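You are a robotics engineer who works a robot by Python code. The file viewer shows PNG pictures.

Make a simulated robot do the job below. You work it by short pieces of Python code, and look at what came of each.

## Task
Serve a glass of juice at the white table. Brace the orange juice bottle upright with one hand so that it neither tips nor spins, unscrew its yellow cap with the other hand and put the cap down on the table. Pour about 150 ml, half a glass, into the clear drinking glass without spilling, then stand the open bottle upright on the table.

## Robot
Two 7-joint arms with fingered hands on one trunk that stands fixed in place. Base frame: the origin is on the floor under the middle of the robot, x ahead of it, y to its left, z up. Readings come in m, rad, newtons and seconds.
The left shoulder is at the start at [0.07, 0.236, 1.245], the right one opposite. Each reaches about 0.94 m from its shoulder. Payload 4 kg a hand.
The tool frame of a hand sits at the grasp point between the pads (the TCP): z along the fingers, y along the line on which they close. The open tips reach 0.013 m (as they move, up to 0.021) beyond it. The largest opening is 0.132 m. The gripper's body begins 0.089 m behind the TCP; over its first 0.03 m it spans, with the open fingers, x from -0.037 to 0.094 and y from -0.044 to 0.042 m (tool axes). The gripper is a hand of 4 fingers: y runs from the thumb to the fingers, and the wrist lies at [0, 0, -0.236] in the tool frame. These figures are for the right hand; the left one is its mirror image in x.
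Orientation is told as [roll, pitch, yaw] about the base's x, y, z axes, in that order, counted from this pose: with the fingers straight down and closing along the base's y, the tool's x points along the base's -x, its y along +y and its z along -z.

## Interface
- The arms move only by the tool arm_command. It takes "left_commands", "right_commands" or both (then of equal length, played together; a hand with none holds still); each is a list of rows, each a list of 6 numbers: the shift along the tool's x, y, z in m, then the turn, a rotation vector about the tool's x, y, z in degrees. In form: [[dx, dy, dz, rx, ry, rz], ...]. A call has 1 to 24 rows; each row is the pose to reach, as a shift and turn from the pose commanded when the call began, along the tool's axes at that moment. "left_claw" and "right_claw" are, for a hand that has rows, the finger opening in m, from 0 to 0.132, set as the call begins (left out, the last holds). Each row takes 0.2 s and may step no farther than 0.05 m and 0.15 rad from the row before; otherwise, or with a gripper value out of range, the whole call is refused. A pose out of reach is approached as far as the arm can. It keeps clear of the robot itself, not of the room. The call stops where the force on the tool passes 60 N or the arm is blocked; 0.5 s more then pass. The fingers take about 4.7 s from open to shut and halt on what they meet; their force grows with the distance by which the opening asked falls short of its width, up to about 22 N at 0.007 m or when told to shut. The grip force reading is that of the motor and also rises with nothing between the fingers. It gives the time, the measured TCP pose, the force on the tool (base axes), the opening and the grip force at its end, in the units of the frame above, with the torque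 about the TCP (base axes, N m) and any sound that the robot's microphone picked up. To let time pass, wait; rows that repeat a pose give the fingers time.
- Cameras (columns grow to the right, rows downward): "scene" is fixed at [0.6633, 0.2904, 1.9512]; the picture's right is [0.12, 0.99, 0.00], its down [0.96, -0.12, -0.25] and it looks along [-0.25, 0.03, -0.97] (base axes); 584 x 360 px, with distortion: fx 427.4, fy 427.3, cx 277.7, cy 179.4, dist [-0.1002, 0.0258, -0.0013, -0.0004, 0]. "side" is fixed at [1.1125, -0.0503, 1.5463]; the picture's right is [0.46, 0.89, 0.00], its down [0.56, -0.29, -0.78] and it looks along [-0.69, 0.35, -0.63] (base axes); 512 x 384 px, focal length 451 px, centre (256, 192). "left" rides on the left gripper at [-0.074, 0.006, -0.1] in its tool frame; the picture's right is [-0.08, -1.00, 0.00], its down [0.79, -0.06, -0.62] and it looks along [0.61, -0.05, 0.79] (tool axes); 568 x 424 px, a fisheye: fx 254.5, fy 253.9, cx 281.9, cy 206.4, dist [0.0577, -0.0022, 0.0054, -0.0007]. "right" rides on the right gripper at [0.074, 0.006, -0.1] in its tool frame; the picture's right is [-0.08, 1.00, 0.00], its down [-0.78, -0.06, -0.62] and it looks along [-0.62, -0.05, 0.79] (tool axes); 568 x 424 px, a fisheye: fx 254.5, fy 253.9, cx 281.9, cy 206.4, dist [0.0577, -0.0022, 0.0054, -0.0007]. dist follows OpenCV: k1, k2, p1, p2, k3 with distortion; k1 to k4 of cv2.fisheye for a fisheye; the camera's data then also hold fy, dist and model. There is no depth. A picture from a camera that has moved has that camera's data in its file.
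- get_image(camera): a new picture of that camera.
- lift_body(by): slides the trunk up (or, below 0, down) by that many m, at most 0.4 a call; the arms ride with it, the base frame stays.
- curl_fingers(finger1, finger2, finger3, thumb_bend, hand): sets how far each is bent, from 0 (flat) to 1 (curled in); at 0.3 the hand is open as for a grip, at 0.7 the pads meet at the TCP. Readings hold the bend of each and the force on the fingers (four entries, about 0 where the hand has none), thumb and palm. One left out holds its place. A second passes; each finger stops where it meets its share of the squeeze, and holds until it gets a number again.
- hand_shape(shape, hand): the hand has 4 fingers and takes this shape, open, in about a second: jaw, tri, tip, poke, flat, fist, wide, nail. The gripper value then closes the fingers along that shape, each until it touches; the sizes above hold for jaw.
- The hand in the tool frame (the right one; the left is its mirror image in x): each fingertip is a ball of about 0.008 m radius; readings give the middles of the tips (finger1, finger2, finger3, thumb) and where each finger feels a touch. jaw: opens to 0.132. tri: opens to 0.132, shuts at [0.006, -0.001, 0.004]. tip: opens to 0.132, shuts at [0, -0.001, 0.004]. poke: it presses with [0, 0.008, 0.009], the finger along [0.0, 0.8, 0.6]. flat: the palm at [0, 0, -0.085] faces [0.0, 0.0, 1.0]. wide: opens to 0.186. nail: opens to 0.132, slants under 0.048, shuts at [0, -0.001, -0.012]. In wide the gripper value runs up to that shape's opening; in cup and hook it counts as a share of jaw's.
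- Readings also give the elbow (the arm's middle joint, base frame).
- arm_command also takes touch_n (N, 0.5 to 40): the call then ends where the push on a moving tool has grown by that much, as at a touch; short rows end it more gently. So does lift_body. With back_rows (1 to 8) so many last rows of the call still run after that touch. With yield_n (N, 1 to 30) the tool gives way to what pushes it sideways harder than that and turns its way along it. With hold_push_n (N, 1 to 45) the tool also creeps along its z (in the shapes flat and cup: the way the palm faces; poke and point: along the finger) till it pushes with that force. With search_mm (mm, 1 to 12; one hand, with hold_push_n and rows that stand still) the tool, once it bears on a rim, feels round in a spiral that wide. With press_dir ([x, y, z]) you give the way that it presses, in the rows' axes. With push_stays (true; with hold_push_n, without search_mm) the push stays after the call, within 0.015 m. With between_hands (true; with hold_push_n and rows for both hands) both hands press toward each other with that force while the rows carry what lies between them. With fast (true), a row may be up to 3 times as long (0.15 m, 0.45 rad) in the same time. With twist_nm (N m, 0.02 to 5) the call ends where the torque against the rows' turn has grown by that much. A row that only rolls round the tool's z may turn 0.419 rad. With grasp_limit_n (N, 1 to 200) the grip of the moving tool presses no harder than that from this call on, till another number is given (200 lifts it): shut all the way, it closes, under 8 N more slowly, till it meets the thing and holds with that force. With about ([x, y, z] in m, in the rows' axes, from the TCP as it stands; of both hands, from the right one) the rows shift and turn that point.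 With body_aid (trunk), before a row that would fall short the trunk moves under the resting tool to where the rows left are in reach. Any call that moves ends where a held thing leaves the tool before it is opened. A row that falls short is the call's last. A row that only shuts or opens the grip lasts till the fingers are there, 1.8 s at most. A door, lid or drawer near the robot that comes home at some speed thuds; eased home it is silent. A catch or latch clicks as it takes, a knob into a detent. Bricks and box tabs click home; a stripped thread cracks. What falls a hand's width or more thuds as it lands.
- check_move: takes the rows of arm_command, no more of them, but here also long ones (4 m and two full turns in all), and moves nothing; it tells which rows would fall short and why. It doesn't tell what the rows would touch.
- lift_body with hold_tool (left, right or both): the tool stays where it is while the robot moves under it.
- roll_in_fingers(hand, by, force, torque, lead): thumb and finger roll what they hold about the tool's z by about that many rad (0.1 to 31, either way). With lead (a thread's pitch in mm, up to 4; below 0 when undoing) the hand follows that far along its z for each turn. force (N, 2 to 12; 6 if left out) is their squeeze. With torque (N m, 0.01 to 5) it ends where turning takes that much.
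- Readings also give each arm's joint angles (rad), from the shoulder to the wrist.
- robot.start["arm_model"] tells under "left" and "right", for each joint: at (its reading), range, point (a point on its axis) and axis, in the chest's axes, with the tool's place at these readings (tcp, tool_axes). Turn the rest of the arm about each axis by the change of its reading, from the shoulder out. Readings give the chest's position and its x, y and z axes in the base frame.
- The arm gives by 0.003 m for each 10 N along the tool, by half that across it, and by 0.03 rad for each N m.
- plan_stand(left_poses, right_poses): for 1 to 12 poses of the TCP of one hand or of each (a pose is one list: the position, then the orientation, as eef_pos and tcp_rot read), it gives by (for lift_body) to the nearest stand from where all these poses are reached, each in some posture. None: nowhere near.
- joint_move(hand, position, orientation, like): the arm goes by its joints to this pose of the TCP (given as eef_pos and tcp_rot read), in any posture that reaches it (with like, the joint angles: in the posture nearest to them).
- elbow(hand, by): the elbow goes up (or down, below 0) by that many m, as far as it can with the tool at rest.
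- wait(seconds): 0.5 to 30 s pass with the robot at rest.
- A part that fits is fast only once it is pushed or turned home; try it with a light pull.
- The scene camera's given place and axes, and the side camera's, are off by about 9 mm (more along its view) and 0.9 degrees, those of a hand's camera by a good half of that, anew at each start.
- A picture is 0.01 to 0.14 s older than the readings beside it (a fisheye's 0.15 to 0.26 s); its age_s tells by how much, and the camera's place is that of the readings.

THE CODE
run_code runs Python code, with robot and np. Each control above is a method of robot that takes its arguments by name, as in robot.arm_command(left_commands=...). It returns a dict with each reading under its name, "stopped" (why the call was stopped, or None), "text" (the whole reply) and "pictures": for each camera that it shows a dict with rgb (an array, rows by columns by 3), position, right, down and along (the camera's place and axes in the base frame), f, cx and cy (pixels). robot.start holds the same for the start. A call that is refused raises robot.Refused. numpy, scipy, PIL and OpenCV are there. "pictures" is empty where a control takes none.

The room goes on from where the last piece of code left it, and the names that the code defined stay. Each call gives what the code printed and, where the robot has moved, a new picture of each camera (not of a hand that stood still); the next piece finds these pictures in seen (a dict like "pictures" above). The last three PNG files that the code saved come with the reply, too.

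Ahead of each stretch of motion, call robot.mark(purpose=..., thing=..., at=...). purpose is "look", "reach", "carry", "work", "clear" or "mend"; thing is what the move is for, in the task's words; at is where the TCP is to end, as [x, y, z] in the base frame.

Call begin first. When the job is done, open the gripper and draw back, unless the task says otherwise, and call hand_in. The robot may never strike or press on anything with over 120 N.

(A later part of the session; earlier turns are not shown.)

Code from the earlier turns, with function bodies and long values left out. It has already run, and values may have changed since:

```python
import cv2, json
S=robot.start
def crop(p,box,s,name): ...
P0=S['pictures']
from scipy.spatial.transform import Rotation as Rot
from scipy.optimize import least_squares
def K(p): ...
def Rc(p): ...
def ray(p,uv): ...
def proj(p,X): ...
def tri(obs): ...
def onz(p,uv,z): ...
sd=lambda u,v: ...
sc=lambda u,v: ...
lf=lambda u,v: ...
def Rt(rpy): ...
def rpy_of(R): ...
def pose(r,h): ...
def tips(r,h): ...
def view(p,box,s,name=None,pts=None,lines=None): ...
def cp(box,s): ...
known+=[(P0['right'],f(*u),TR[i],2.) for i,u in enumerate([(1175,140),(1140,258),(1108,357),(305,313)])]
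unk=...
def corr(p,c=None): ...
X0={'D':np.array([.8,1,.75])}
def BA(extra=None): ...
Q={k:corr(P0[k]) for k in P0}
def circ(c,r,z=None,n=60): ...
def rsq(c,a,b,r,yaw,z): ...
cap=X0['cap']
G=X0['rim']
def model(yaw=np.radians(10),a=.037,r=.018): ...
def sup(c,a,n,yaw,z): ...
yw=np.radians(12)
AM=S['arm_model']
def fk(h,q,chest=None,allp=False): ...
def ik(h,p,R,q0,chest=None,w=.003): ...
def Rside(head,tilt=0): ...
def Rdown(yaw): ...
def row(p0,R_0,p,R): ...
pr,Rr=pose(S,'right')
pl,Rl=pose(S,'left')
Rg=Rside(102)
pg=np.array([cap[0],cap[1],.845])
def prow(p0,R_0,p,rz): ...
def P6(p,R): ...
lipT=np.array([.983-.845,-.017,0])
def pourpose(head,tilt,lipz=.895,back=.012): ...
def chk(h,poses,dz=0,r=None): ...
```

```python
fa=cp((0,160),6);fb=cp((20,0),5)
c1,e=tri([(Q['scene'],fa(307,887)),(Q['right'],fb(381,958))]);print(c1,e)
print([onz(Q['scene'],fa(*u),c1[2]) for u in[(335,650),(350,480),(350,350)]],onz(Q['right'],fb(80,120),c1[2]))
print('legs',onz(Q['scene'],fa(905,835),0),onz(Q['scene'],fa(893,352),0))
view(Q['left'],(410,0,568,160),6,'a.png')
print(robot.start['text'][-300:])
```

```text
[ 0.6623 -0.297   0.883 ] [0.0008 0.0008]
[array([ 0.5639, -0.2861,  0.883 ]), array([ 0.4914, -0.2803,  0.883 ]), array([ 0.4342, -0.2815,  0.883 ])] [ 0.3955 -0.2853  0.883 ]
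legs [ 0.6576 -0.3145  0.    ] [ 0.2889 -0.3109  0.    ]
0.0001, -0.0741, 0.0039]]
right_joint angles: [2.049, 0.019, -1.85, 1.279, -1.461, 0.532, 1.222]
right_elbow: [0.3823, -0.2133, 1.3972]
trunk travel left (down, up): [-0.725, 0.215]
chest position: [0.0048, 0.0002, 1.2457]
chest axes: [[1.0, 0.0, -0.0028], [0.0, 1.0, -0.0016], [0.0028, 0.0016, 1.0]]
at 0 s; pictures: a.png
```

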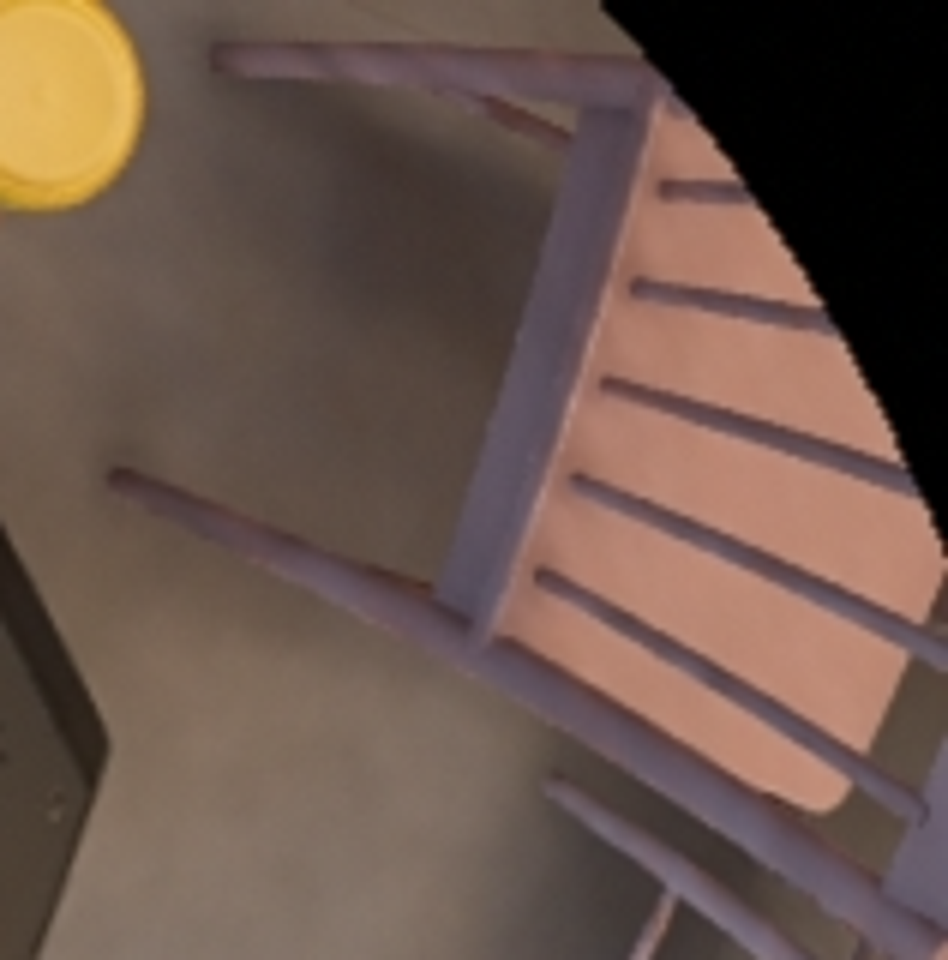

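```python
from scipy.spatial.transform import Slerp
CMD={'left':(pl.copy(),Rdown(0)),'right':(pr.copy(),Rdown(0))}
LAST=[S]
def ease(n): 
    t=np.arange(1,n+1)/n; return .75*(3*t**2-2*t**3)+.25*t
def seg(a,b,n,e=True):
    s=ease(n) if e else np.arange(1,n+1)/n
    rv=Rot.from_matrix(a[1].T@b[1]).as_rotvec()
    return [(np.array(a[0])+(np.array(b[0])-a[0])*t,a[1]@Rot.from_rotvec(rv*t).as_matrix()) for t in s]
def rows_of(h,poses):
    p0,R_0=CMD[h];out=[];prev=np.zeros(3)
    for p,R in poses:
        v=Rot.from_matrix(R_0.T@R).as_rotvec();n=np.linalg.norm(v)
        if n>1e-6:
            v=min([v/n*(n+2*np.pi*k) for k in(-1,0,1)],key=lambda w:np.linalg.norm(w-prev))
        prev=v;out.append([float(x) for x in list(R_0.T@(np.array(p)-p0))+list(np.degrees(v))])
    return out
def steps(h,poses):
    a=[CMD[h]]+poses
    return max(np.linalg.norm(np.array(x[0])-y[0]) for x,y in zip(a,a[1:])),max(Rot.from_matrix(x[1].T@y[1]).magnitude() for x,y in zip(a,a[1:]))
def show(r,h):
    print('t',r.get('t'),'stopped',r['stopped'])
    for l in r['text'].split('\n'):
        if l.startswith(h+'_') or not l.startswith(('left_','right_','t:','chest axes','trunk')): print('  ',l)
def go(h,poses,claw=None,**kw):
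    a={h+'_commands':rows_of(h,poses)}
    if claw is not None: a[h+'_claw']=claw
    r=robot.arm_command(**a,**kw);LAST[0]=r
    CMD[h]=(np.array(poses[-1][0]),poses[-1][1]) if not r['stopped'] else pose(r,h)
    return r
def raild(e):
    x=np.clip(e[0],.275,.67);return np.linalg.norm(np.array(e)-[x,-.285,min(e[2],.883)])
Rg=Rside(102.5);pg=np.array([cap[0],cap[1],.845])
pre=pg-.07*Rg[:,2]+[0,0,.015]
path=seg(CMD['right'],(pre,Rg),22);print(steps('right',path))
print(robot.check_move(right_commands=rows_of('right',path))['text'])
q=np.array(S['right_joint angles'])
for i,(p,R) in enumerate(path):
    q,e=ik('right',p,R,q);el=fk('right',q,None,True)[2][3]
    tp=p+np.array(S['right_fingertips'])@R.T
    if i%3==0: print(i,el,round(raild(el),3),np.linalg.norm(tp[:,:2]-cap[:2],axis=1).min().round(3))
out=[]
for q3 in np.linspace(-2.3,.3,14):
    q0=q.copy();q0[2]=q3
    lo,hi=np.array(AM['right']['range']).T
    def r_(qq):
        P,RR=fk('right',qq);return np.r_[P-pre,.3*Rot.from_matrix(RR@Rg.T).as_rotvec(),qq[2]-q3]
    s=least_squares(r_,q0,bounds=(lo,hi));el=fk('right',s.x,None,True)[2][3];print(round(q3,2),round(s.cost,6),el,round(raild(el),3))
```

```text
(np.float64(0.020855200096186237), 0.12305713404544892)
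every row is in reach
right fingertips at the last pose, as now bent (base frame): [[0.53, 0.273, 0.884], [0.53, 0.273, 0.861], [0.53, 0.273, 0.838], [0.385, 0.24, 0.861]]
0 [ 0.3859 -0.2082  1.3938] 0.517 0.239
3 [ 0.3972 -0.2093  1.367 ] 0.49 0.217
6 [ 0.4121 -0.2185  1.3179] 0.44 0.187
9 [ 0.4201 -0.2372  1.245 ] 0.365 0.158
12 [ 0.4082 -0.2529  1.1571] 0.276 0.136
15 [ 0.3759 -0.2528  1.0767] 0.196 0.119
18 [ 0.339  -0.2382  1.0224] 0.147 0.106
21 [ 0.3166 -0.224   0.9983] 0.13 0.098
-2.3 0.000178 [ 0.3788 -0.2228  1.0819] 0.208
-2.1 0.0 [ 0.3661 -0.2251  1.0599] 0.187
-1.9 0.0 [ 0.3581 -0.2399  1.0474] 0.171
-1.7 0.0 [ 0.3472 -0.2466  1.0327] 0.155
-1.5 0.0 [ 0.335  -0.2444  1.0178] 0.141
-1.3 0.0 [ 0.3231 -0.2337  1.0046] 0.132
-1.1 0.0 [ 0.3127 -0.2163  0.995 ] 0.131
-0.9 0.0 [ 0.3051 -0.1954  0.9905] 0.14
-0.7 0.0 [ 0.3008 -0.1748  0.9908] 0.154
-0.5 0.0 [ 0.2996 -0.1576  0.9946] 0.169
-0.3 0.0 [ 0.3006 -0.1451  0.9998] 0.182
-0.1 0.0 [ 0.3022 -0.137   1.0046] 0.192
0.1 3e-06 [ 0.3193 -0.1351  1.023 ] 0.205
0.3 3e-06 [ 0.314  -0.1339  1.0178] 0.203
at 0 s; pictures: scene, side
```

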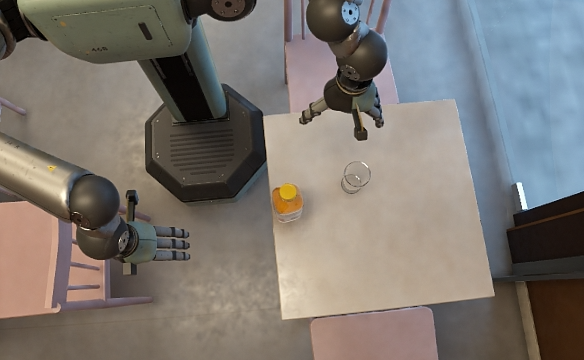

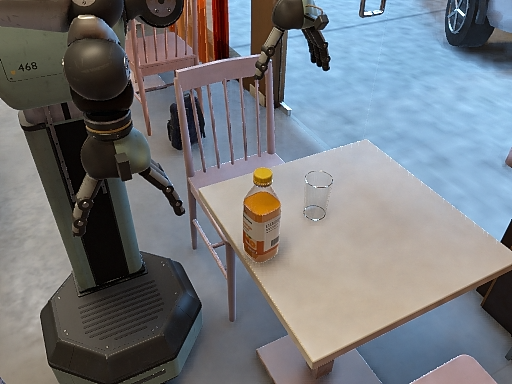

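```python
robot.mark(purpose='reach',thing='orange juice bottle',at=[float(v) for v in pg])
r1=go('right',path,claw=.11);show(r1,'right');print(CMD['right'][0],rpy_of(Rg))
```

```text
t 4.9 stopped None
   right_eef_pos: [0.461, 0.2548, 0.8603]
   right_tcp_rot: [-0.631, 1.57, -1.985]
   right_ft_force: [1.2, -0.3, -0.1]
   right_ft_torque: [-0.01, 0.05, 0.02]
   right_grip_width: 0.1083
   right_gripper_force: 0.1
   right_shape: jaw
   right_bend: [0.37, 0.37, 0.37, 0.37]
   right_finger forces: [0.1, 0.0, 0.0, 0.0, 0.1, 0.0]
   right_fingertips: [[0.0234, 0.0629, 0.004], [0.0004, 0.0633, 0.0047], [-0.0232, 0.0629, 0.005], [0.0005, -0.0636, 0.004]]
   right_joint angles: [0.771, 0.091, -1.276, 1.018, -0.604, 0.723, 2.002]
   right_elbow: [0.3207, -0.238, 1.0025]
   right joints allow a turn about the tool's z of: [1.745, -6.283]
   chest position: [0.0044, 0.0001, 1.2456]
solution.py:74: UserWarning: Gimbal lock detected. Setting third angle to zero since it is not possible to uniquely determine all angles.
[0.4601 0.2541 0.86  ] [1.3526 1.5708 0.    ]
at 5 s; pictures: scene, right, side
```

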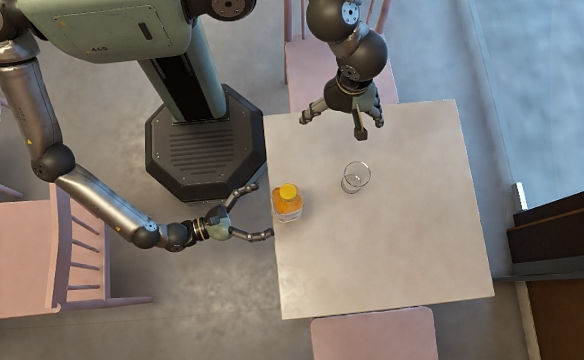

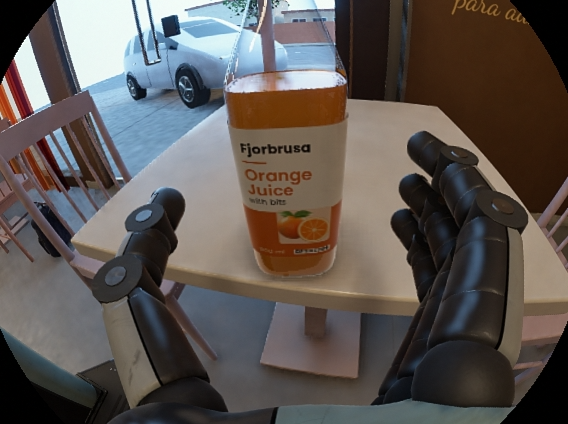

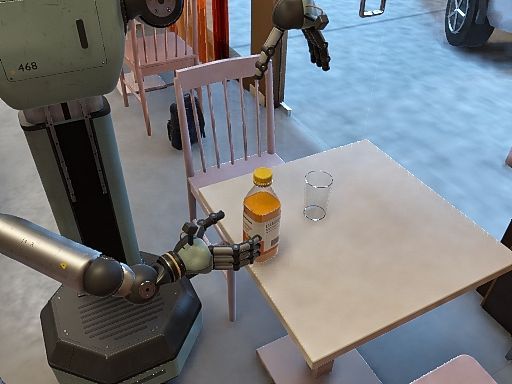

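```python
def grab():
    o={}
    for k,v in seen.items():
        v=dict(v);v['name']=k;o[k]=v
    return o
P1=grab();Q1={k:corr(v) for k,v in P1.items()}
def ln(a,b,n=30): return np.linspace(a,b,n)
def tabl(): return [ln(X0[a],X0[b]) for a,b in('AB','BD','DC','CA')]
L=[sup(cap,.036,4,yw,z) for z in(.757,.785,.885,.905)]+[circ(cap,.0175,.958)]+tabl()
T=tips(r1,'right')
view(Q1['right'],(50,0,568,340),3,'a.png',T,L);view(Q1['side'],(170,160,300,290),8,'b.png',T,L);view(Q1['scene'],(200,160,320,260),8,'c.png',T,L)
```

```text
at 5 s; pictures: a.png, b.png, c.png
```

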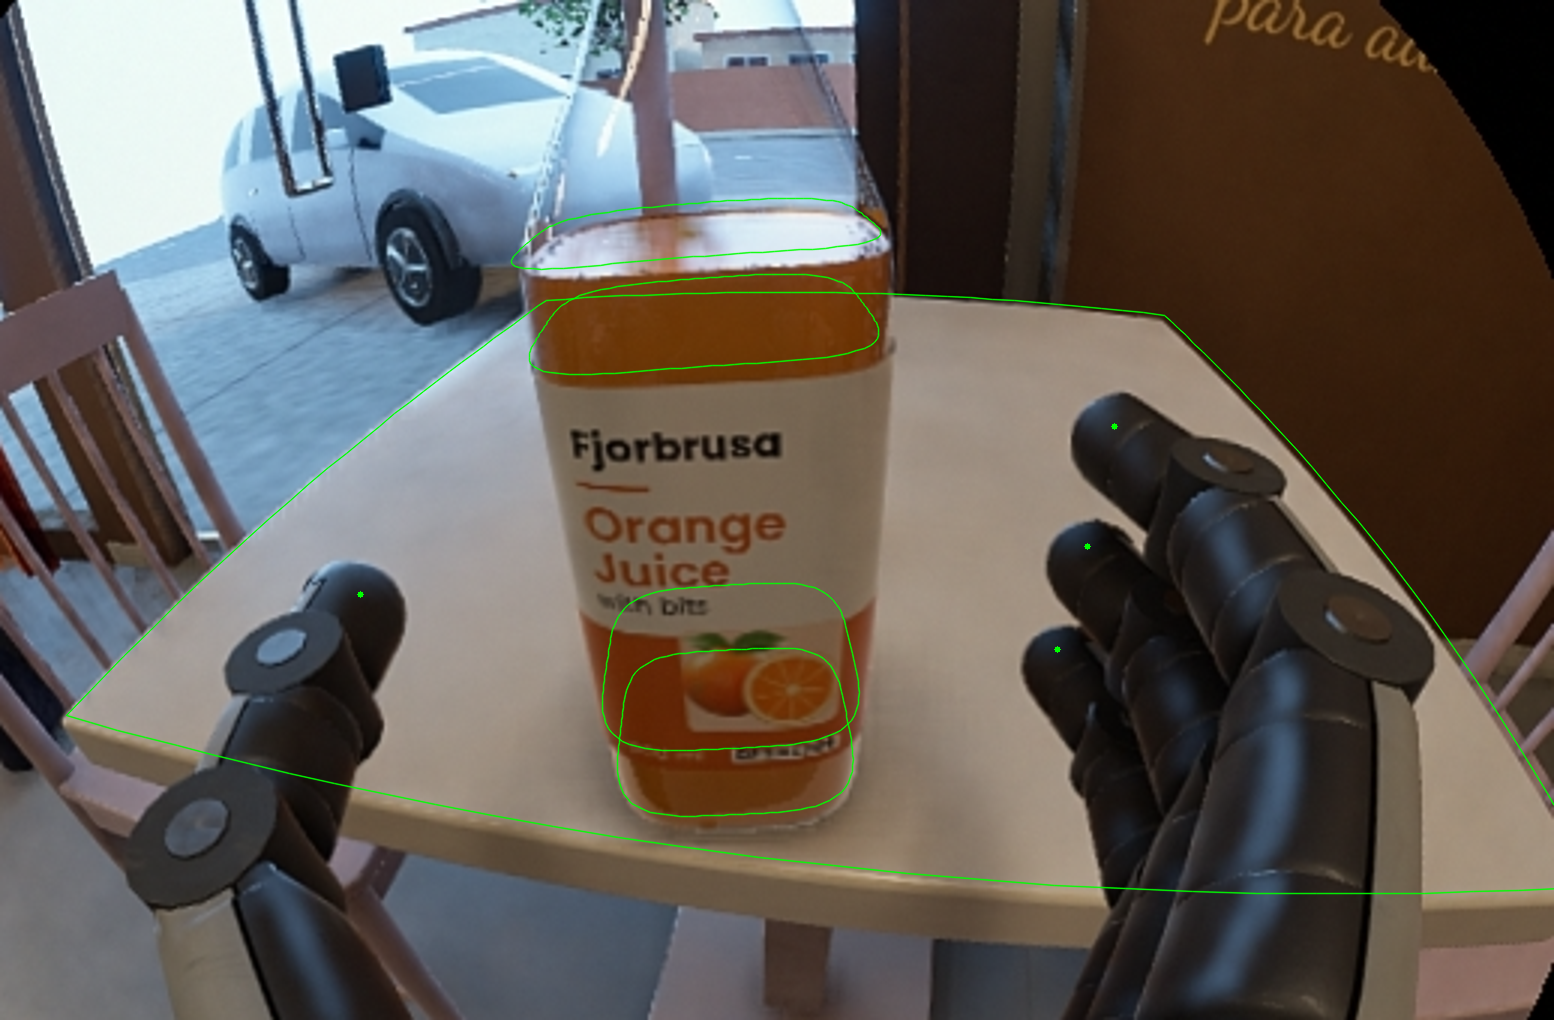

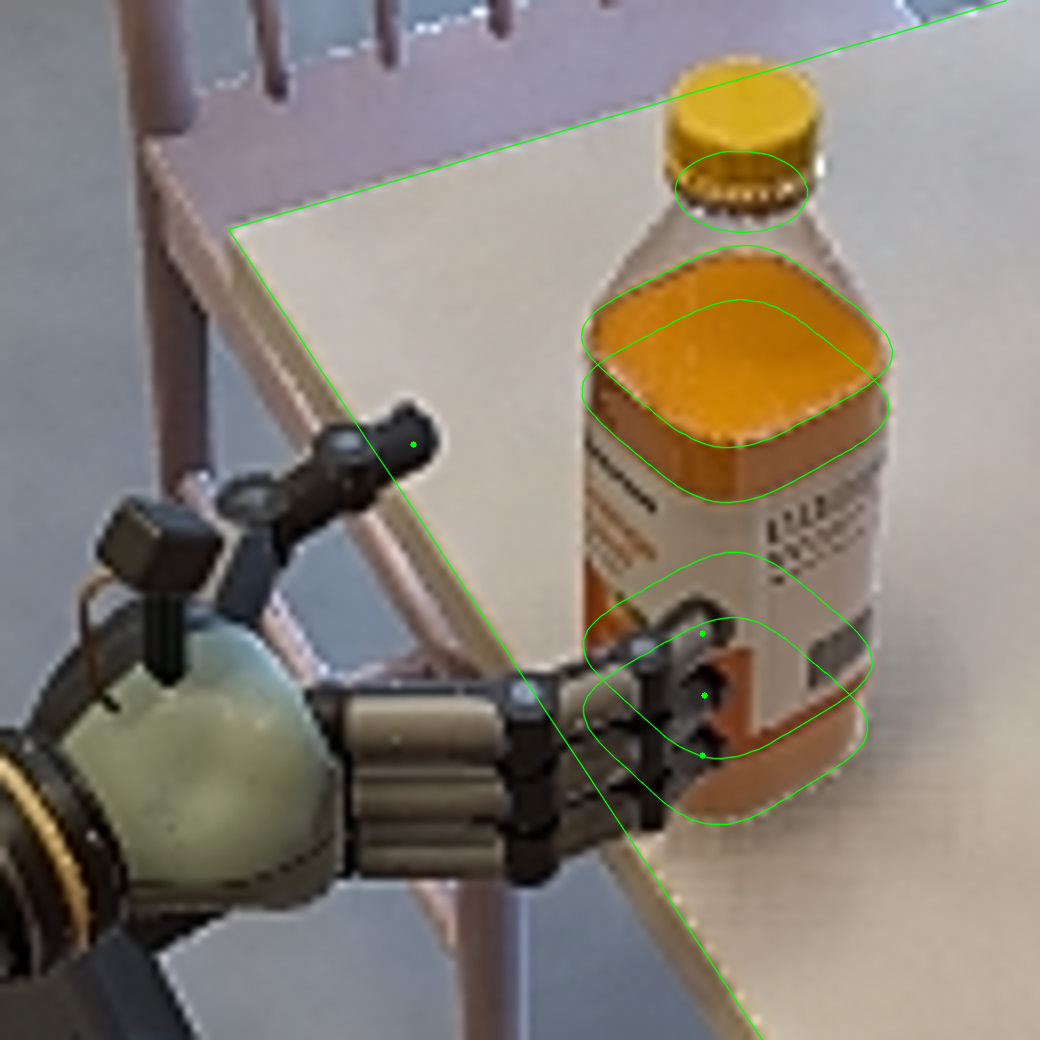

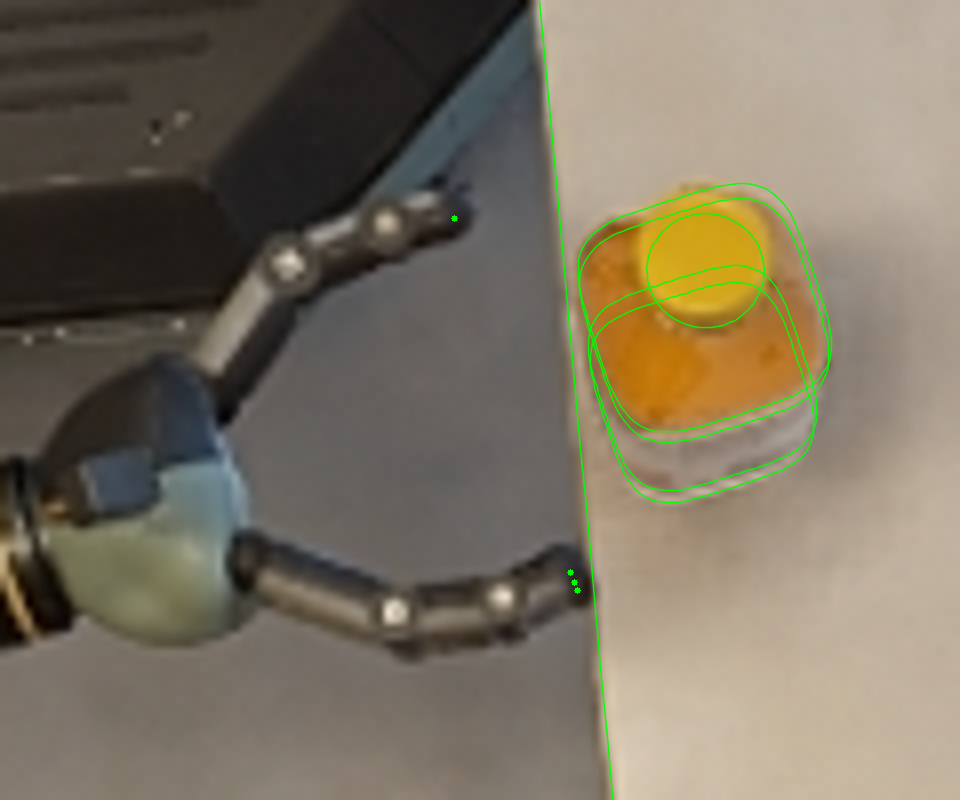

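```python
pg2=pg+.0005*Rg[:,1]-.001*Rg[:,2]
r=go('right',seg(CMD['right'],(pg2,Rg),6),claw=.095);show(r,'right')
if not r['stopped']:
    r2=go('right',[CMD['right']]*3,claw=0.);show(r2,'right')
```

```text
t 7.2 stopped None
   right_eef_pos: [0.4439, 0.3198, 0.8464]
   right_tcp_rot: [-0.913, 1.566, -2.263]
   right_ft_force: [0.5, 0.6, 0.1]
   right_ft_torque: [0.04, 0.0, -0.04]
   right_grip_width: 0.0942
   right_gripper_force: 0.2
   right_shape: jaw
   right_bend: [0.41, 0.41, 0.41, 0.42]
   right_finger forces: [0.0, 0.0, 0.1, 0.0, 0.0, 0.0]
   right_fingertips: [[0.0235, 0.0557, 0.0047], [0.0001, 0.0559, 0.0046], [-0.0234, 0.0565, 0.0054], [0.0, -0.0567, 0.0027]]
   right_joint angles: [0.777, -0.103, -1.321, 0.803, -0.562, 0.738, 1.97]
   right_elbow: [0.316, -0.1667, 1.0073]
   right joints allow a turn about the tool's z of: [1.571, -4.887]
   chest position: [0.0044, 0.0005, 1.2456]
t 9.8 stopped None
   right_eef_pos: [0.4441, 0.3201, 0.8463]
   right_tcp_rot: [-0.832, 1.567, -2.186]
   right_ft_force: [-0.4, 0.2, 0.5]
   right_mean force: [0.51, 0.09, 0.11]
   right_ft_torque: [-0.02, -0.03, -0.01]
   right_grip_width: 0.0673
   right_gripper_force: 21.9
   right_shape: jaw
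   right_bend: [0.49, 0.49, 0.49, 0.5]
   right_finger forces: [7.3, 7.2, 7.2, 0.0, 21.7, 0.0]
   right_fingertips: [[0.0227, 0.0427, 0.0051], [0.0002, 0.0427, 0.0039], [-0.023, 0.0427, 0.0056], [0.0001, -0.0417, 0.0036]]
   right_touch: [[0.0231, 0.0368, 0.0044], [-0.0001, 0.0367, 0.005], [-0.0225, 0.0364, 0.0044], [-0.0003, -0.0362, 0.0035]]
   right_joint angles: [0.777, -0.105, -1.319, 0.801, -0.562, 0.738, 1.97]
   right_elbow: [0.3137, -0.169, 1.0094]
   right joints allow a turn about the tool's z of: [1.571, -4.887]
   chest position: [0.0044, 0.0006, 1.2456]
at 10 s; pictures: scene, right, side
```

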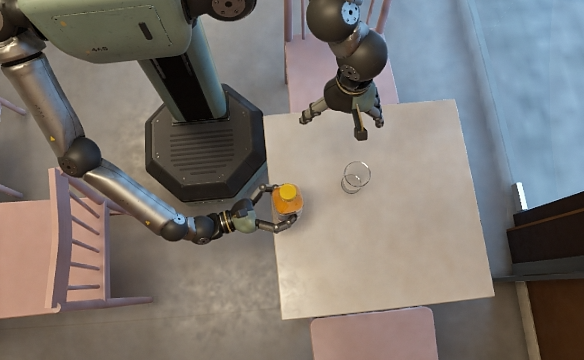

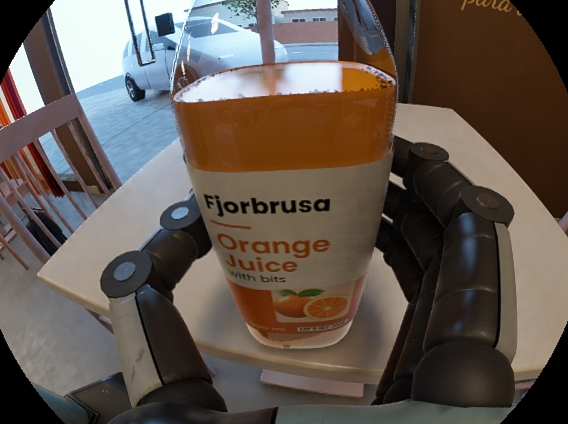

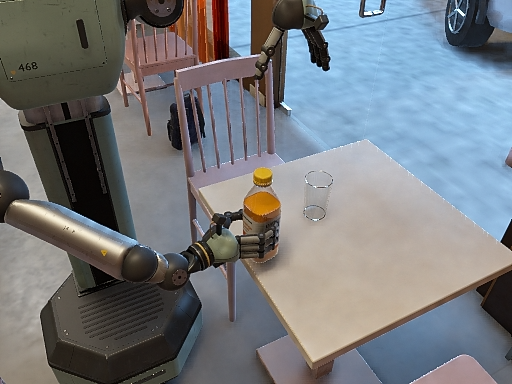

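```python
P2=grab();Q2={k:corr(v) for k,v in P2.items()}
def ycent(p,box):
    im=np.array(p['rgb']).astype(np.uint8)[box[1]:box[3],box[0]:box[2]]
    im=cv2.resize(im,None,fx=6,fy=6,interpolation=cv2.INTER_CUBIC);h=cv2.cvtColor(im,cv2.COLOR_RGB2HSV)
    m=((h[...,0]>=20)&(h[...,0]<=32)&(h[...,1]>130)).astype(np.uint8)
    n,lab,st,c=cv2.connectedComponentsWithStats(m);i=1+np.argmax(st[1:,4]);return (c[i]+.5)/6-.5+box[:2],st[i,4]/36
for PP in(P0,P1,P2): print(ycent(PP['scene'],(270,175,305,210)),ycent(PP['side'],(245,160,280,195)))
path=seg(CMD['left'],(np.array([cap[0],cap[1],1.025]),Rdown(-48)),12);print(steps('left',path))
c=robot.check_move(left_commands=rows_of('left',path))['text'];print(c)
if c.startswith('every'):
    robot.mark(purpose='reach',thing='yellow cap',at=[float(cap[0]),float(cap[1]),.981])
    r3=go('left',path,claw=.07);show(r3,'left')
```

```text
(array([287.5612, 191.3994]), np.float64(235.27777777777777)) (array([262.3012, 173.9016]), np.float64(183.13888888888889))
(array([287.5073, 191.4575]), np.float64(235.44444444444446)) (array([262.0599, 174.0436]), np.float64(188.13888888888889))
(array([287.4504, 191.357 ]), np.float64(236.13888888888889)) (array([261.6762, 174.4493]), np.float64(200.05555555555554))
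(np.float64(0.023356933521060257), 0.09526588833802392)
every row is in reach
left fingertips at the last pose, as now bent (base frame): [[0.514, 0.353, 1.021], [0.498, 0.37, 1.021], [0.483, 0.387, 1.021], [0.387, 0.27, 1.022]]
t 13.3 stopped None
   left_eef_pos: [0.4442, 0.3214, 1.0265]
   left_tcp_rot: [-0.001, 0.001, -0.836]
   left_ft_force: [0.9, -0.3, -0.5]
   left_ft_torque: [0.01, 0.0, 0.02]
   left_grip_width: 0.0689
   left_gripper_force: 0.1
   left_shape: jaw
   left_bend: [0.49, 0.49, 0.49, 0.49]
   left_finger forces: [0.0, 0.0, 0.0, 0.0, 0.0, 0.0]
   left_fingertips: [[-0.0231, 0.0419, 0.0047], [-0.0003, 0.0414, 0.0049], [0.0229, 0.0415, 0.0045], [-0.0002, -0.0439, 0.0042]]
   left_joint angles: [-0.469, 2.41, 0.382, 2.154, -0.937, 0.461, -2.875]
   left_elbow: [0.2167, 0.4563, 1.4697]
   left joints allow a turn about the tool's z of: [0.175, -5.934]
   chest position: [0.0052, 0.0004, 1.2454]
at 13 s; pictures: scene, left, side
```

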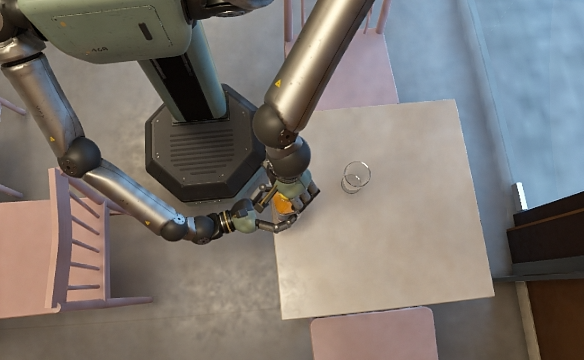

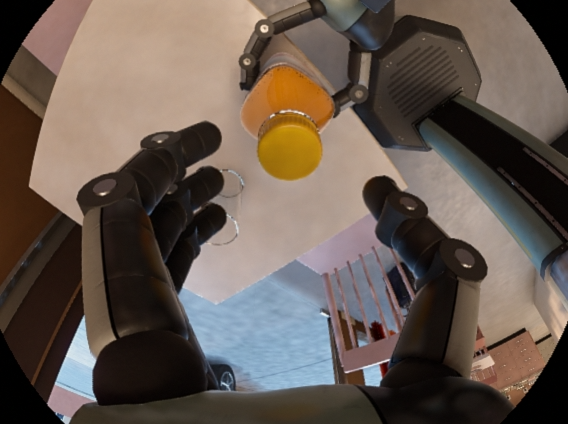

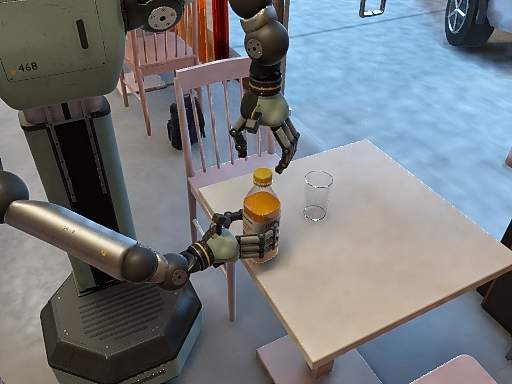

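```python
P3=grab();Q3={k:corr(v) for k,v in P3.items()}
L=[circ(cap,.0195),circ(cap,.0195,.968),circ(G,.0345),circ(G,.029,.757)]+tabl()
T=np.r_[tips(r3,'left'),tips(r3,'right')]
view(Q3['left'],(190,40,410,260),6,'a.png',T,L);view(Q3['left'],(0,0,450,330),3,'b.png',T,L);view(Q3['side'],(200,120,340,270),8,'c.png',T,L)
```

```text
at 13 s; pictures: a.png, b.png, c.png
```

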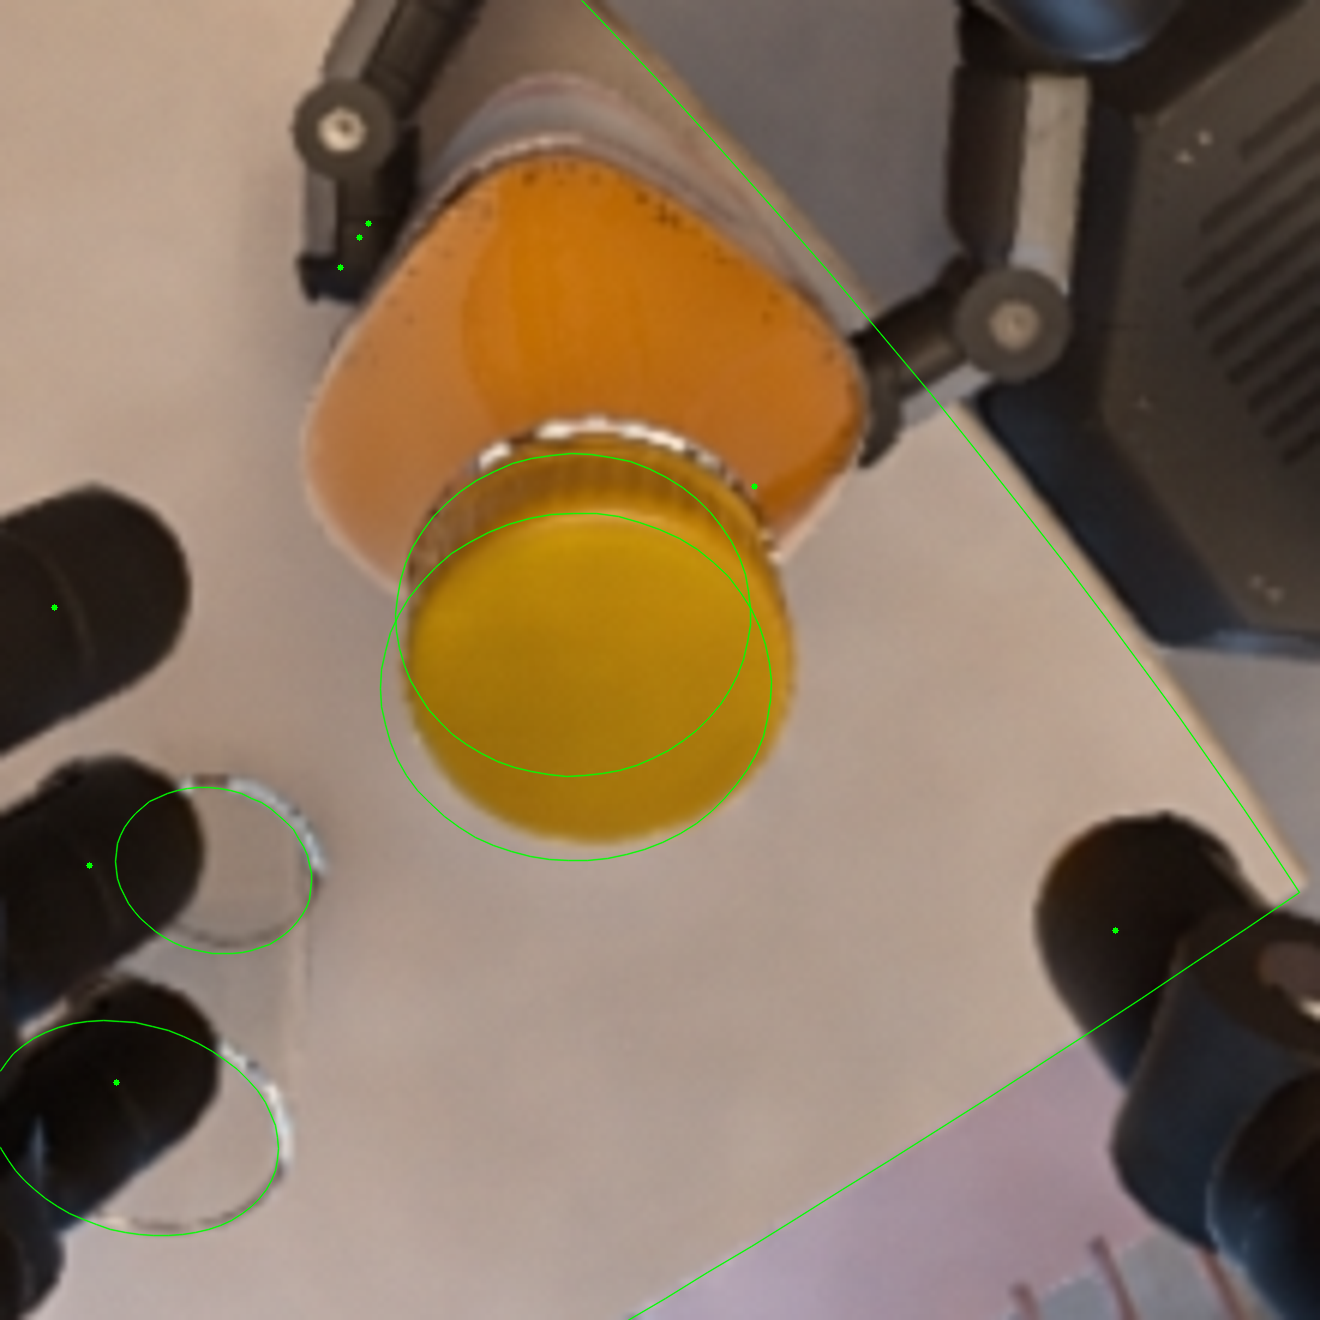

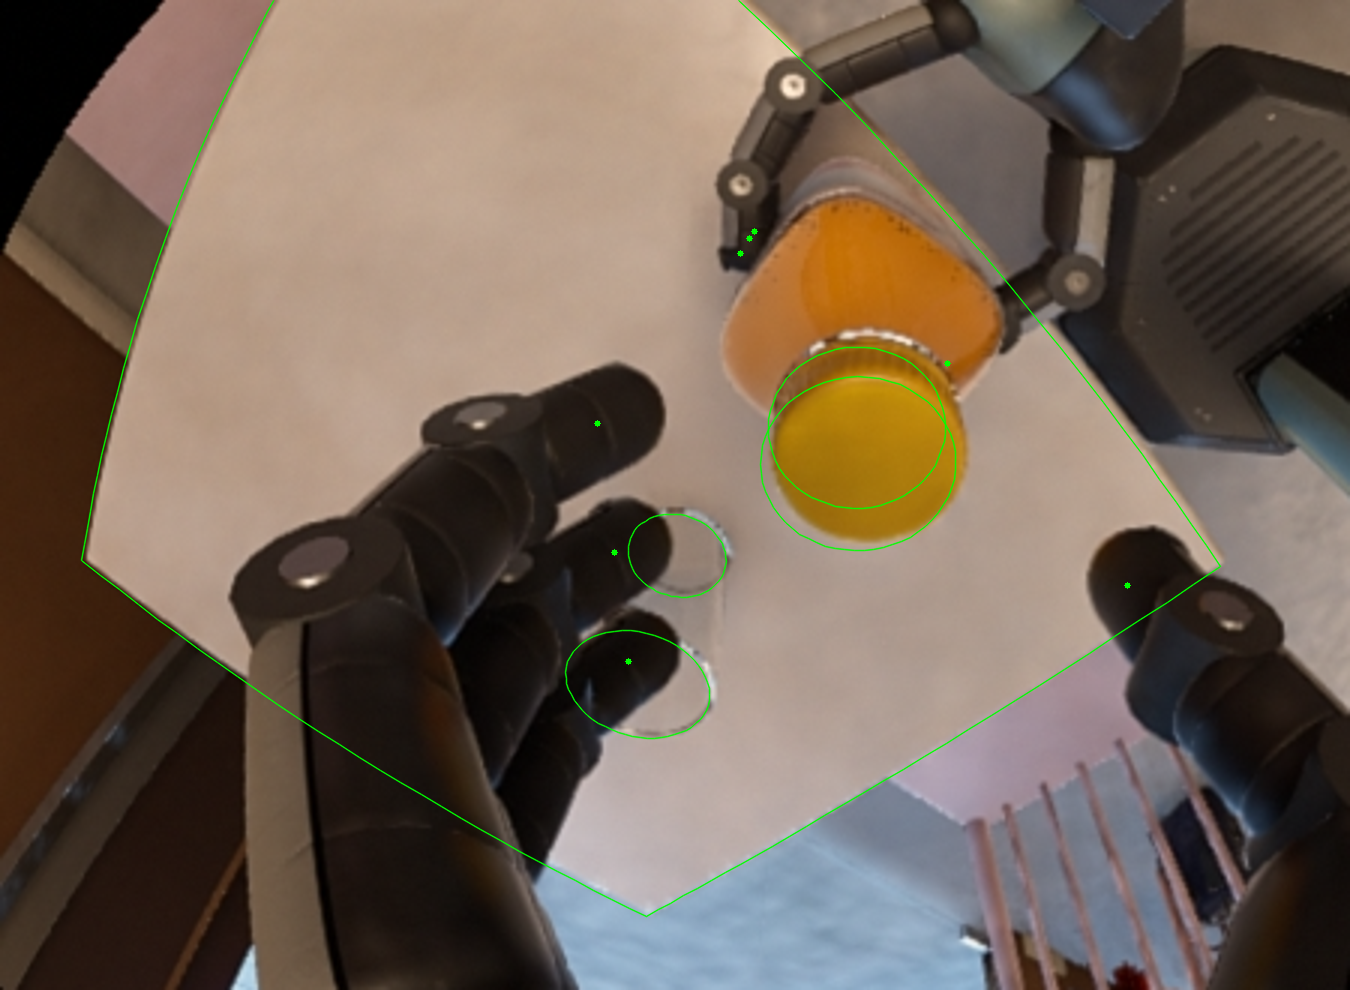

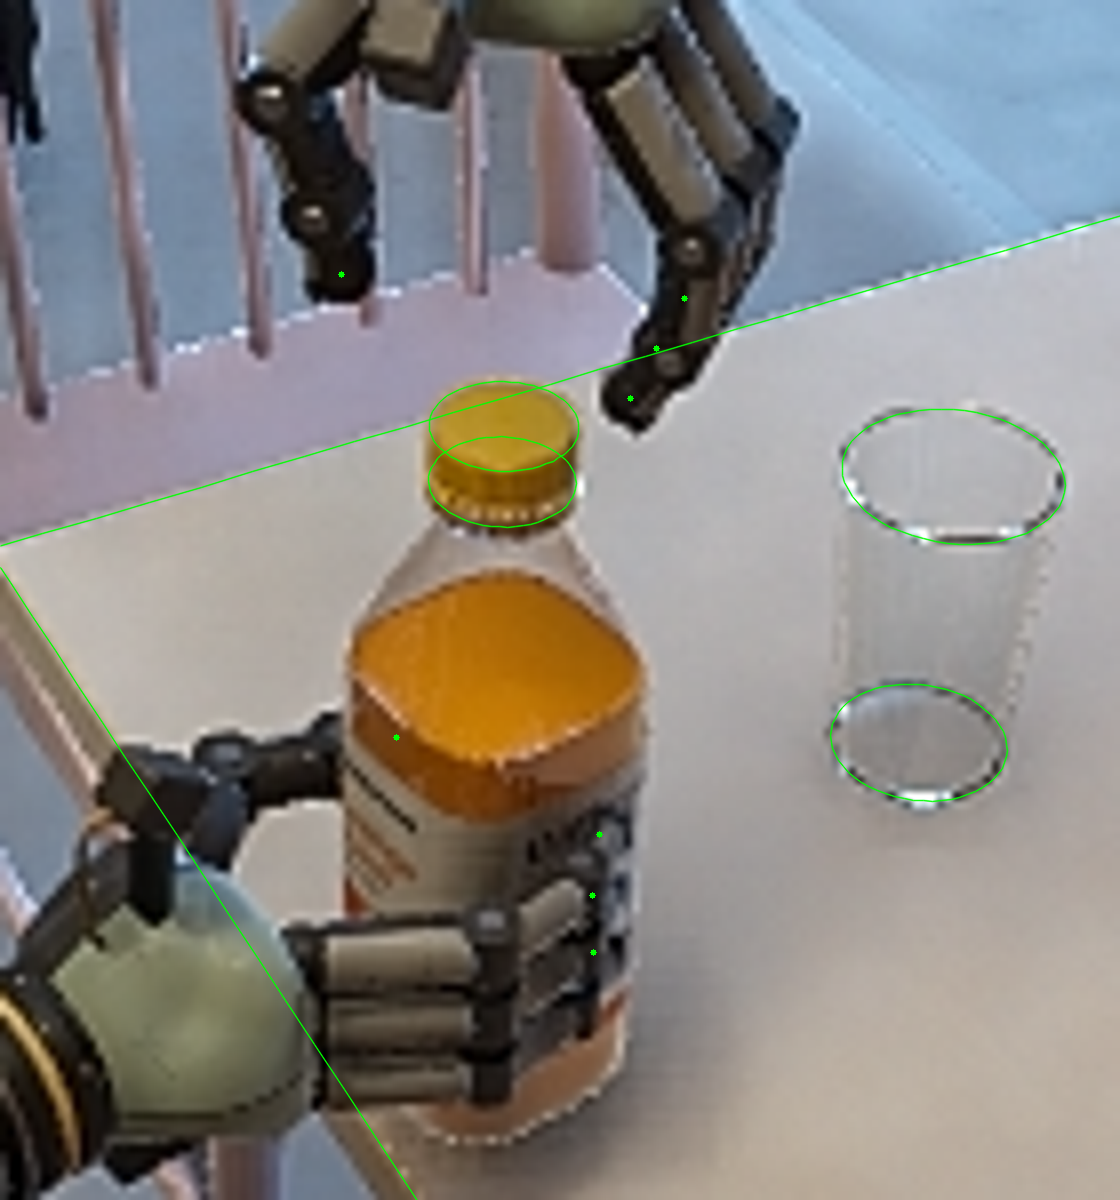

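```python
f6=cp((190,40),6);f3=cp((0,0),3);fr=cp((50,0),3)
unk['cap'].append((P3['left'],f6(600,673)));unk['A'].append((P3['left'],f6(1309,884)));unk['B'].append((P3['left'],f3(648,912)));unk['D'].append((P3['left'],f3(86,559)))
unk['gbot'].append((P3['left'],f6(223,861)));unk['rim'].append((P3['left'],f6(143,1120)))
unk['A'].append((P1['right'],fr(67,713)));unk['D'].append((P1['right'],fr(1164,321)))
known=[(p,uv,X,(4. if p['name'] in('left','right') else sg)) for p,uv,X,sg in known]
f=cp((200,120),8);t3=tips(r3,'left');known+=[(P3['side'],f(633,396),t3[0],.8),(P3['side'],f(342,274),t3[3],.8)]
t1=tips(r1,'right');known+=[(P1['side'],cp((170,160),8)(411,440),t1[3],.8),(P1['scene'],cp((200,160),8)(451,213),t1[3],.8),(P1['scene'],cp((200,160),8)(567,570),t1[0],.8)]
p2,R2=pose(r2,'right')
s=BA(lambda X:[((X['cap']-p2)@R2[:,1]-.0003)/.0007])
cap=X0['cap'];G=X0['rim'];print('cap in right tool',R2.T@(cap-p2))
```

```text
scene [ 0.0024 -0.0004 -0.006  -0.0042 -0.0214 -0.0207]
side [ 0.0012 -0.0073  0.0058 -0.0048  0.0135 -0.0069]
left [-0.0056  0.0036  0.0048 -0.0064 -0.0029  0.0059]
right [-0.0026  0.0018  0.0024  0.0003 -0.0022 -0.0078]
cap [0.4438 0.3217 0.9838] [0.0005 0.0006 0.0011]
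rim [0.3885 0.5147 0.8635] [0.0007 0.001  0.0014]
gbot [0.3884 0.5148 0.7515] [0.0008 0.001  0.0018]
A [0.1501 0.2784 0.7488] [0.0012 0.0009 0.0013]
B [0.1524 0.8755 0.7483] [0.0018 0.0022 0.0016]
C [0.7465 0.2763 0.7486] [0.0011 0.0011 0.0014]
D [0.7486 0.874  0.7487] [0.0015 0.0024 0.0014]
rms 0.629096361377606 1.946540878283619
cap in right tool [ 0.1375 -0.0003  0.0012]
at 13 s; pictures: none, as the robot has not moved
```

```python
offL=pose(r3,'left')[0]-CMD['left'][0];print(offL)
pc=np.array([cap[0],cap[1],.9805])-offL
r=go('left',seg(CMD['left'],(pc,Rdown(-48)),5),claw=.06)
print(r['stopped'],r['left_eef_pos'],r['left_ft_force'])
if not r['stopped']:
    r4=go('left',[CMD['left']]*3,claw=0.);show(r4,'left');show(r4,'right')
```

```text
[-0.0008 -0.001   0.0015]
None [0.4429, 0.3214, 0.9801] [-0.1, -0.6, -0.7]
t 17.4 stopped None
   left_eef_pos: [0.4432, 0.3216, 0.9799]
   left_tcp_rot: [0.0, 0.001, -0.833]
   left_ft_force: [0.1, -0.4, -0.1]
   left_mean force: [0.28, 0.08, 0.1]
   left_ft_torque: [0.04, -0.01, 0.03]
   left_grip_width: 0.0278
   left_gripper_force: 15.2
   left_shape: jaw
   left_bend: [0.66, 0.58, 0.67, 0.6]
   left_finger forces: [3.8, 4.5, 3.7, 0.0, 12.7, 0.1]
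   left_fingertips: [[-0.0226, 0.0143, 0.0049], [-0.0003, 0.0281, 0.005], [0.0228, 0.0134, 0.0058], [-0.0003, -0.0256, 0.0032]]
   left_touch: [[-0.0166, 0.0133, 0.0052], [-0.0008, 0.0216, 0.0048], [0.0179, 0.0103, 0.0047], [0.0008, -0.018, 0.0027]]
   left_joint angles: [-0.581, 2.405, 0.365, 2.161, -0.873, 0.346, -2.859]
   left_elbow: [0.2362, 0.4616, 1.449]
   left joints allow a turn about the tool's z of: [0.175, -5.934]
   chest position: [0.0046, 0.0014, 1.2445]
t 17.4 stopped None
   right_eef_pos: [0.4442, 0.3201, 0.8463]
   right_tcp_rot: [-0.885, 1.569, -2.239]
   right_ft_force: [-0.3, 0.1, 1.0]
   right_mean force: [-0.47, 0.4, 0.46]
   right_ft_torque: [0.01, -0.03, -0.02]
   right_grip_width: 0.0673
   right_gripper_force: 21.6
   right_shape: jaw
   right_bend: [0.49, 0.49, 0.49, 0.5]
   right_finger forces: [7.2, 7.4, 7.3, 0.0, 22.3, 0.0]
   right_fingertips: [[0.0227, 0.0427, 0.0051], [0.0002, 0.0427, 0.0039], [-0.023, 0.0427, 0.0056], [-0.0003, -0.0432, 0.0032]]
   right_touch: [[0.0239, 0.0369, 0.0051], [0.0007, 0.0374, 0.0048], [-0.0229, 0.0373, 0.0047], [0.0005, -0.0364, 0.0027]]
   right_joint angles: [0.775, -0.103, -1.319, 0.808, -0.562, 0.733, 1.97]
   right_elbow: [0.3149, -0.1704, 1.0051]
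   left joints allow a turn about the tool's z of: [0.175, -5.934]
   chest position: [0.0046, 0.0014, 1.2445]
at 17 s; pictures: scene, left, side
```

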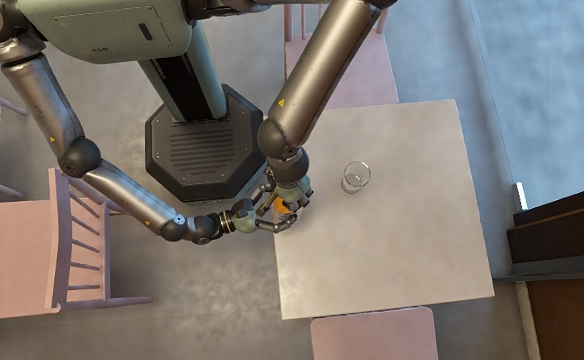

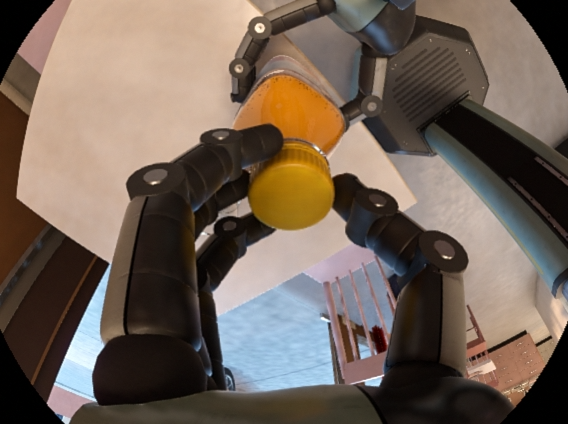

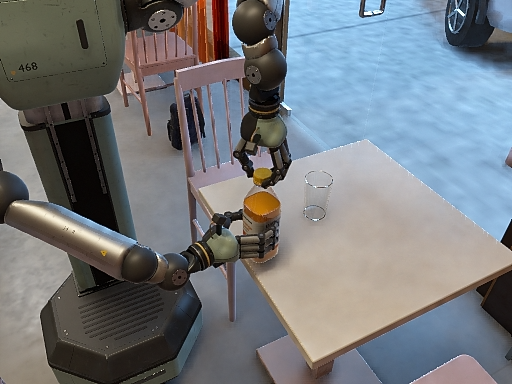

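```python
P4=grab()
robot.mark(purpose='work',thing='yellow cap',at=[float(cap[0]),float(cap[1]),.983])
cT=np.array([0,.0008,0]);axis0=pc+Rdown(-48)@cT
def turnpose(a,pitch=.003): 
    R=Rdown(-48+a);return (axis0-R@cT+[0,0,pitch*a/360],R)
angs=[0,2,6,12,19,27,35,43,51,59,67,75]
r5=go('left',[turnpose(a) for a in angs],twist_nm=1.5);show(r5,'left');show(r5,'right')
```

```text
t 20.3 stopped None
   left_eef_pos: [0.4443, 0.3212, 0.9803]
   left_tcp_rot: [-0.003, 0.0, 0.476]
   left_ft_force: [2.2, -1.1, -0.1]
   left_ft_torque: [0.03, 0.0, -0.03]
   left_grip_width: 0.0268
   left_gripper_force: 22.3
   left_shape: jaw
   left_bend: [0.66, 0.58, 0.67, 0.6]
   left_finger forces: [8.8, 5.1, 6.2, 0.1, 16.0, 0.0]
   left_fingertips: [[-0.0233, 0.0143, 0.0052], [0.0002, 0.0272, 0.0054], [0.0228, 0.0134, 0.0058], [-0.0003, -0.0256, 0.0032]]
   left_touch: [[-0.0185, 0.012, 0.0061], [0.0004, 0.0212, 0.0056], [0.0176, 0.0109, 0.0051], [0.0001, -0.0178, 0.003]]
   left_joint angles: [-0.635, 2.325, 0.473, 2.15, -0.986, 0.319, -1.576]
   left_elbow: [0.2399, 0.4812, 1.4268]
   left joints allow a turn about the tool's z of: [1.396, -4.538]
   chest position: [0.0041, 0.002, 1.2458]
t 20.3 stopped None
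   right_eef_pos: [0.4434, 0.3201, 0.8464]
   right_tcp_rot: [-0.773, 1.567, -2.123]
   right_ft_force: [-2.5, 1.4, 1.1]
   right_ft_torque: [0.02, -0.01, 0.06]
   right_grip_width: 0.0672
   right_gripper_force: 21.6
   right_shape: jaw
   right_bend: [0.49, 0.49, 0.49, 0.5]
   right_finger forces: [7.3, 7.2, 7.3, 0.0, 23.9, 0.1]
   right_fingertips: [[0.0232, 0.0424, 0.0062], [-0.0005, 0.0432, 0.0052], [-0.023, 0.0428, 0.0057], [0.0005, -0.0423, 0.0033]]
   right_touch: [[0.0227, 0.0373, 0.0045], [0.0006, 0.0373, 0.0055], [-0.0227, 0.037, 0.0048], [0.0, -0.0361, 0.0029]]
   right_joint angles: [0.777, -0.106, -1.323, 0.799, -0.562, 0.742, 1.969]
   right_elbow: [0.316, -0.1708, 1.0052]
   left joints allow a turn about the tool's z of: [1.396, -4.538]
   chest position: [0.0041, 0.002, 1.2458]
at 20 s; pictures: scene, right, left, side
```

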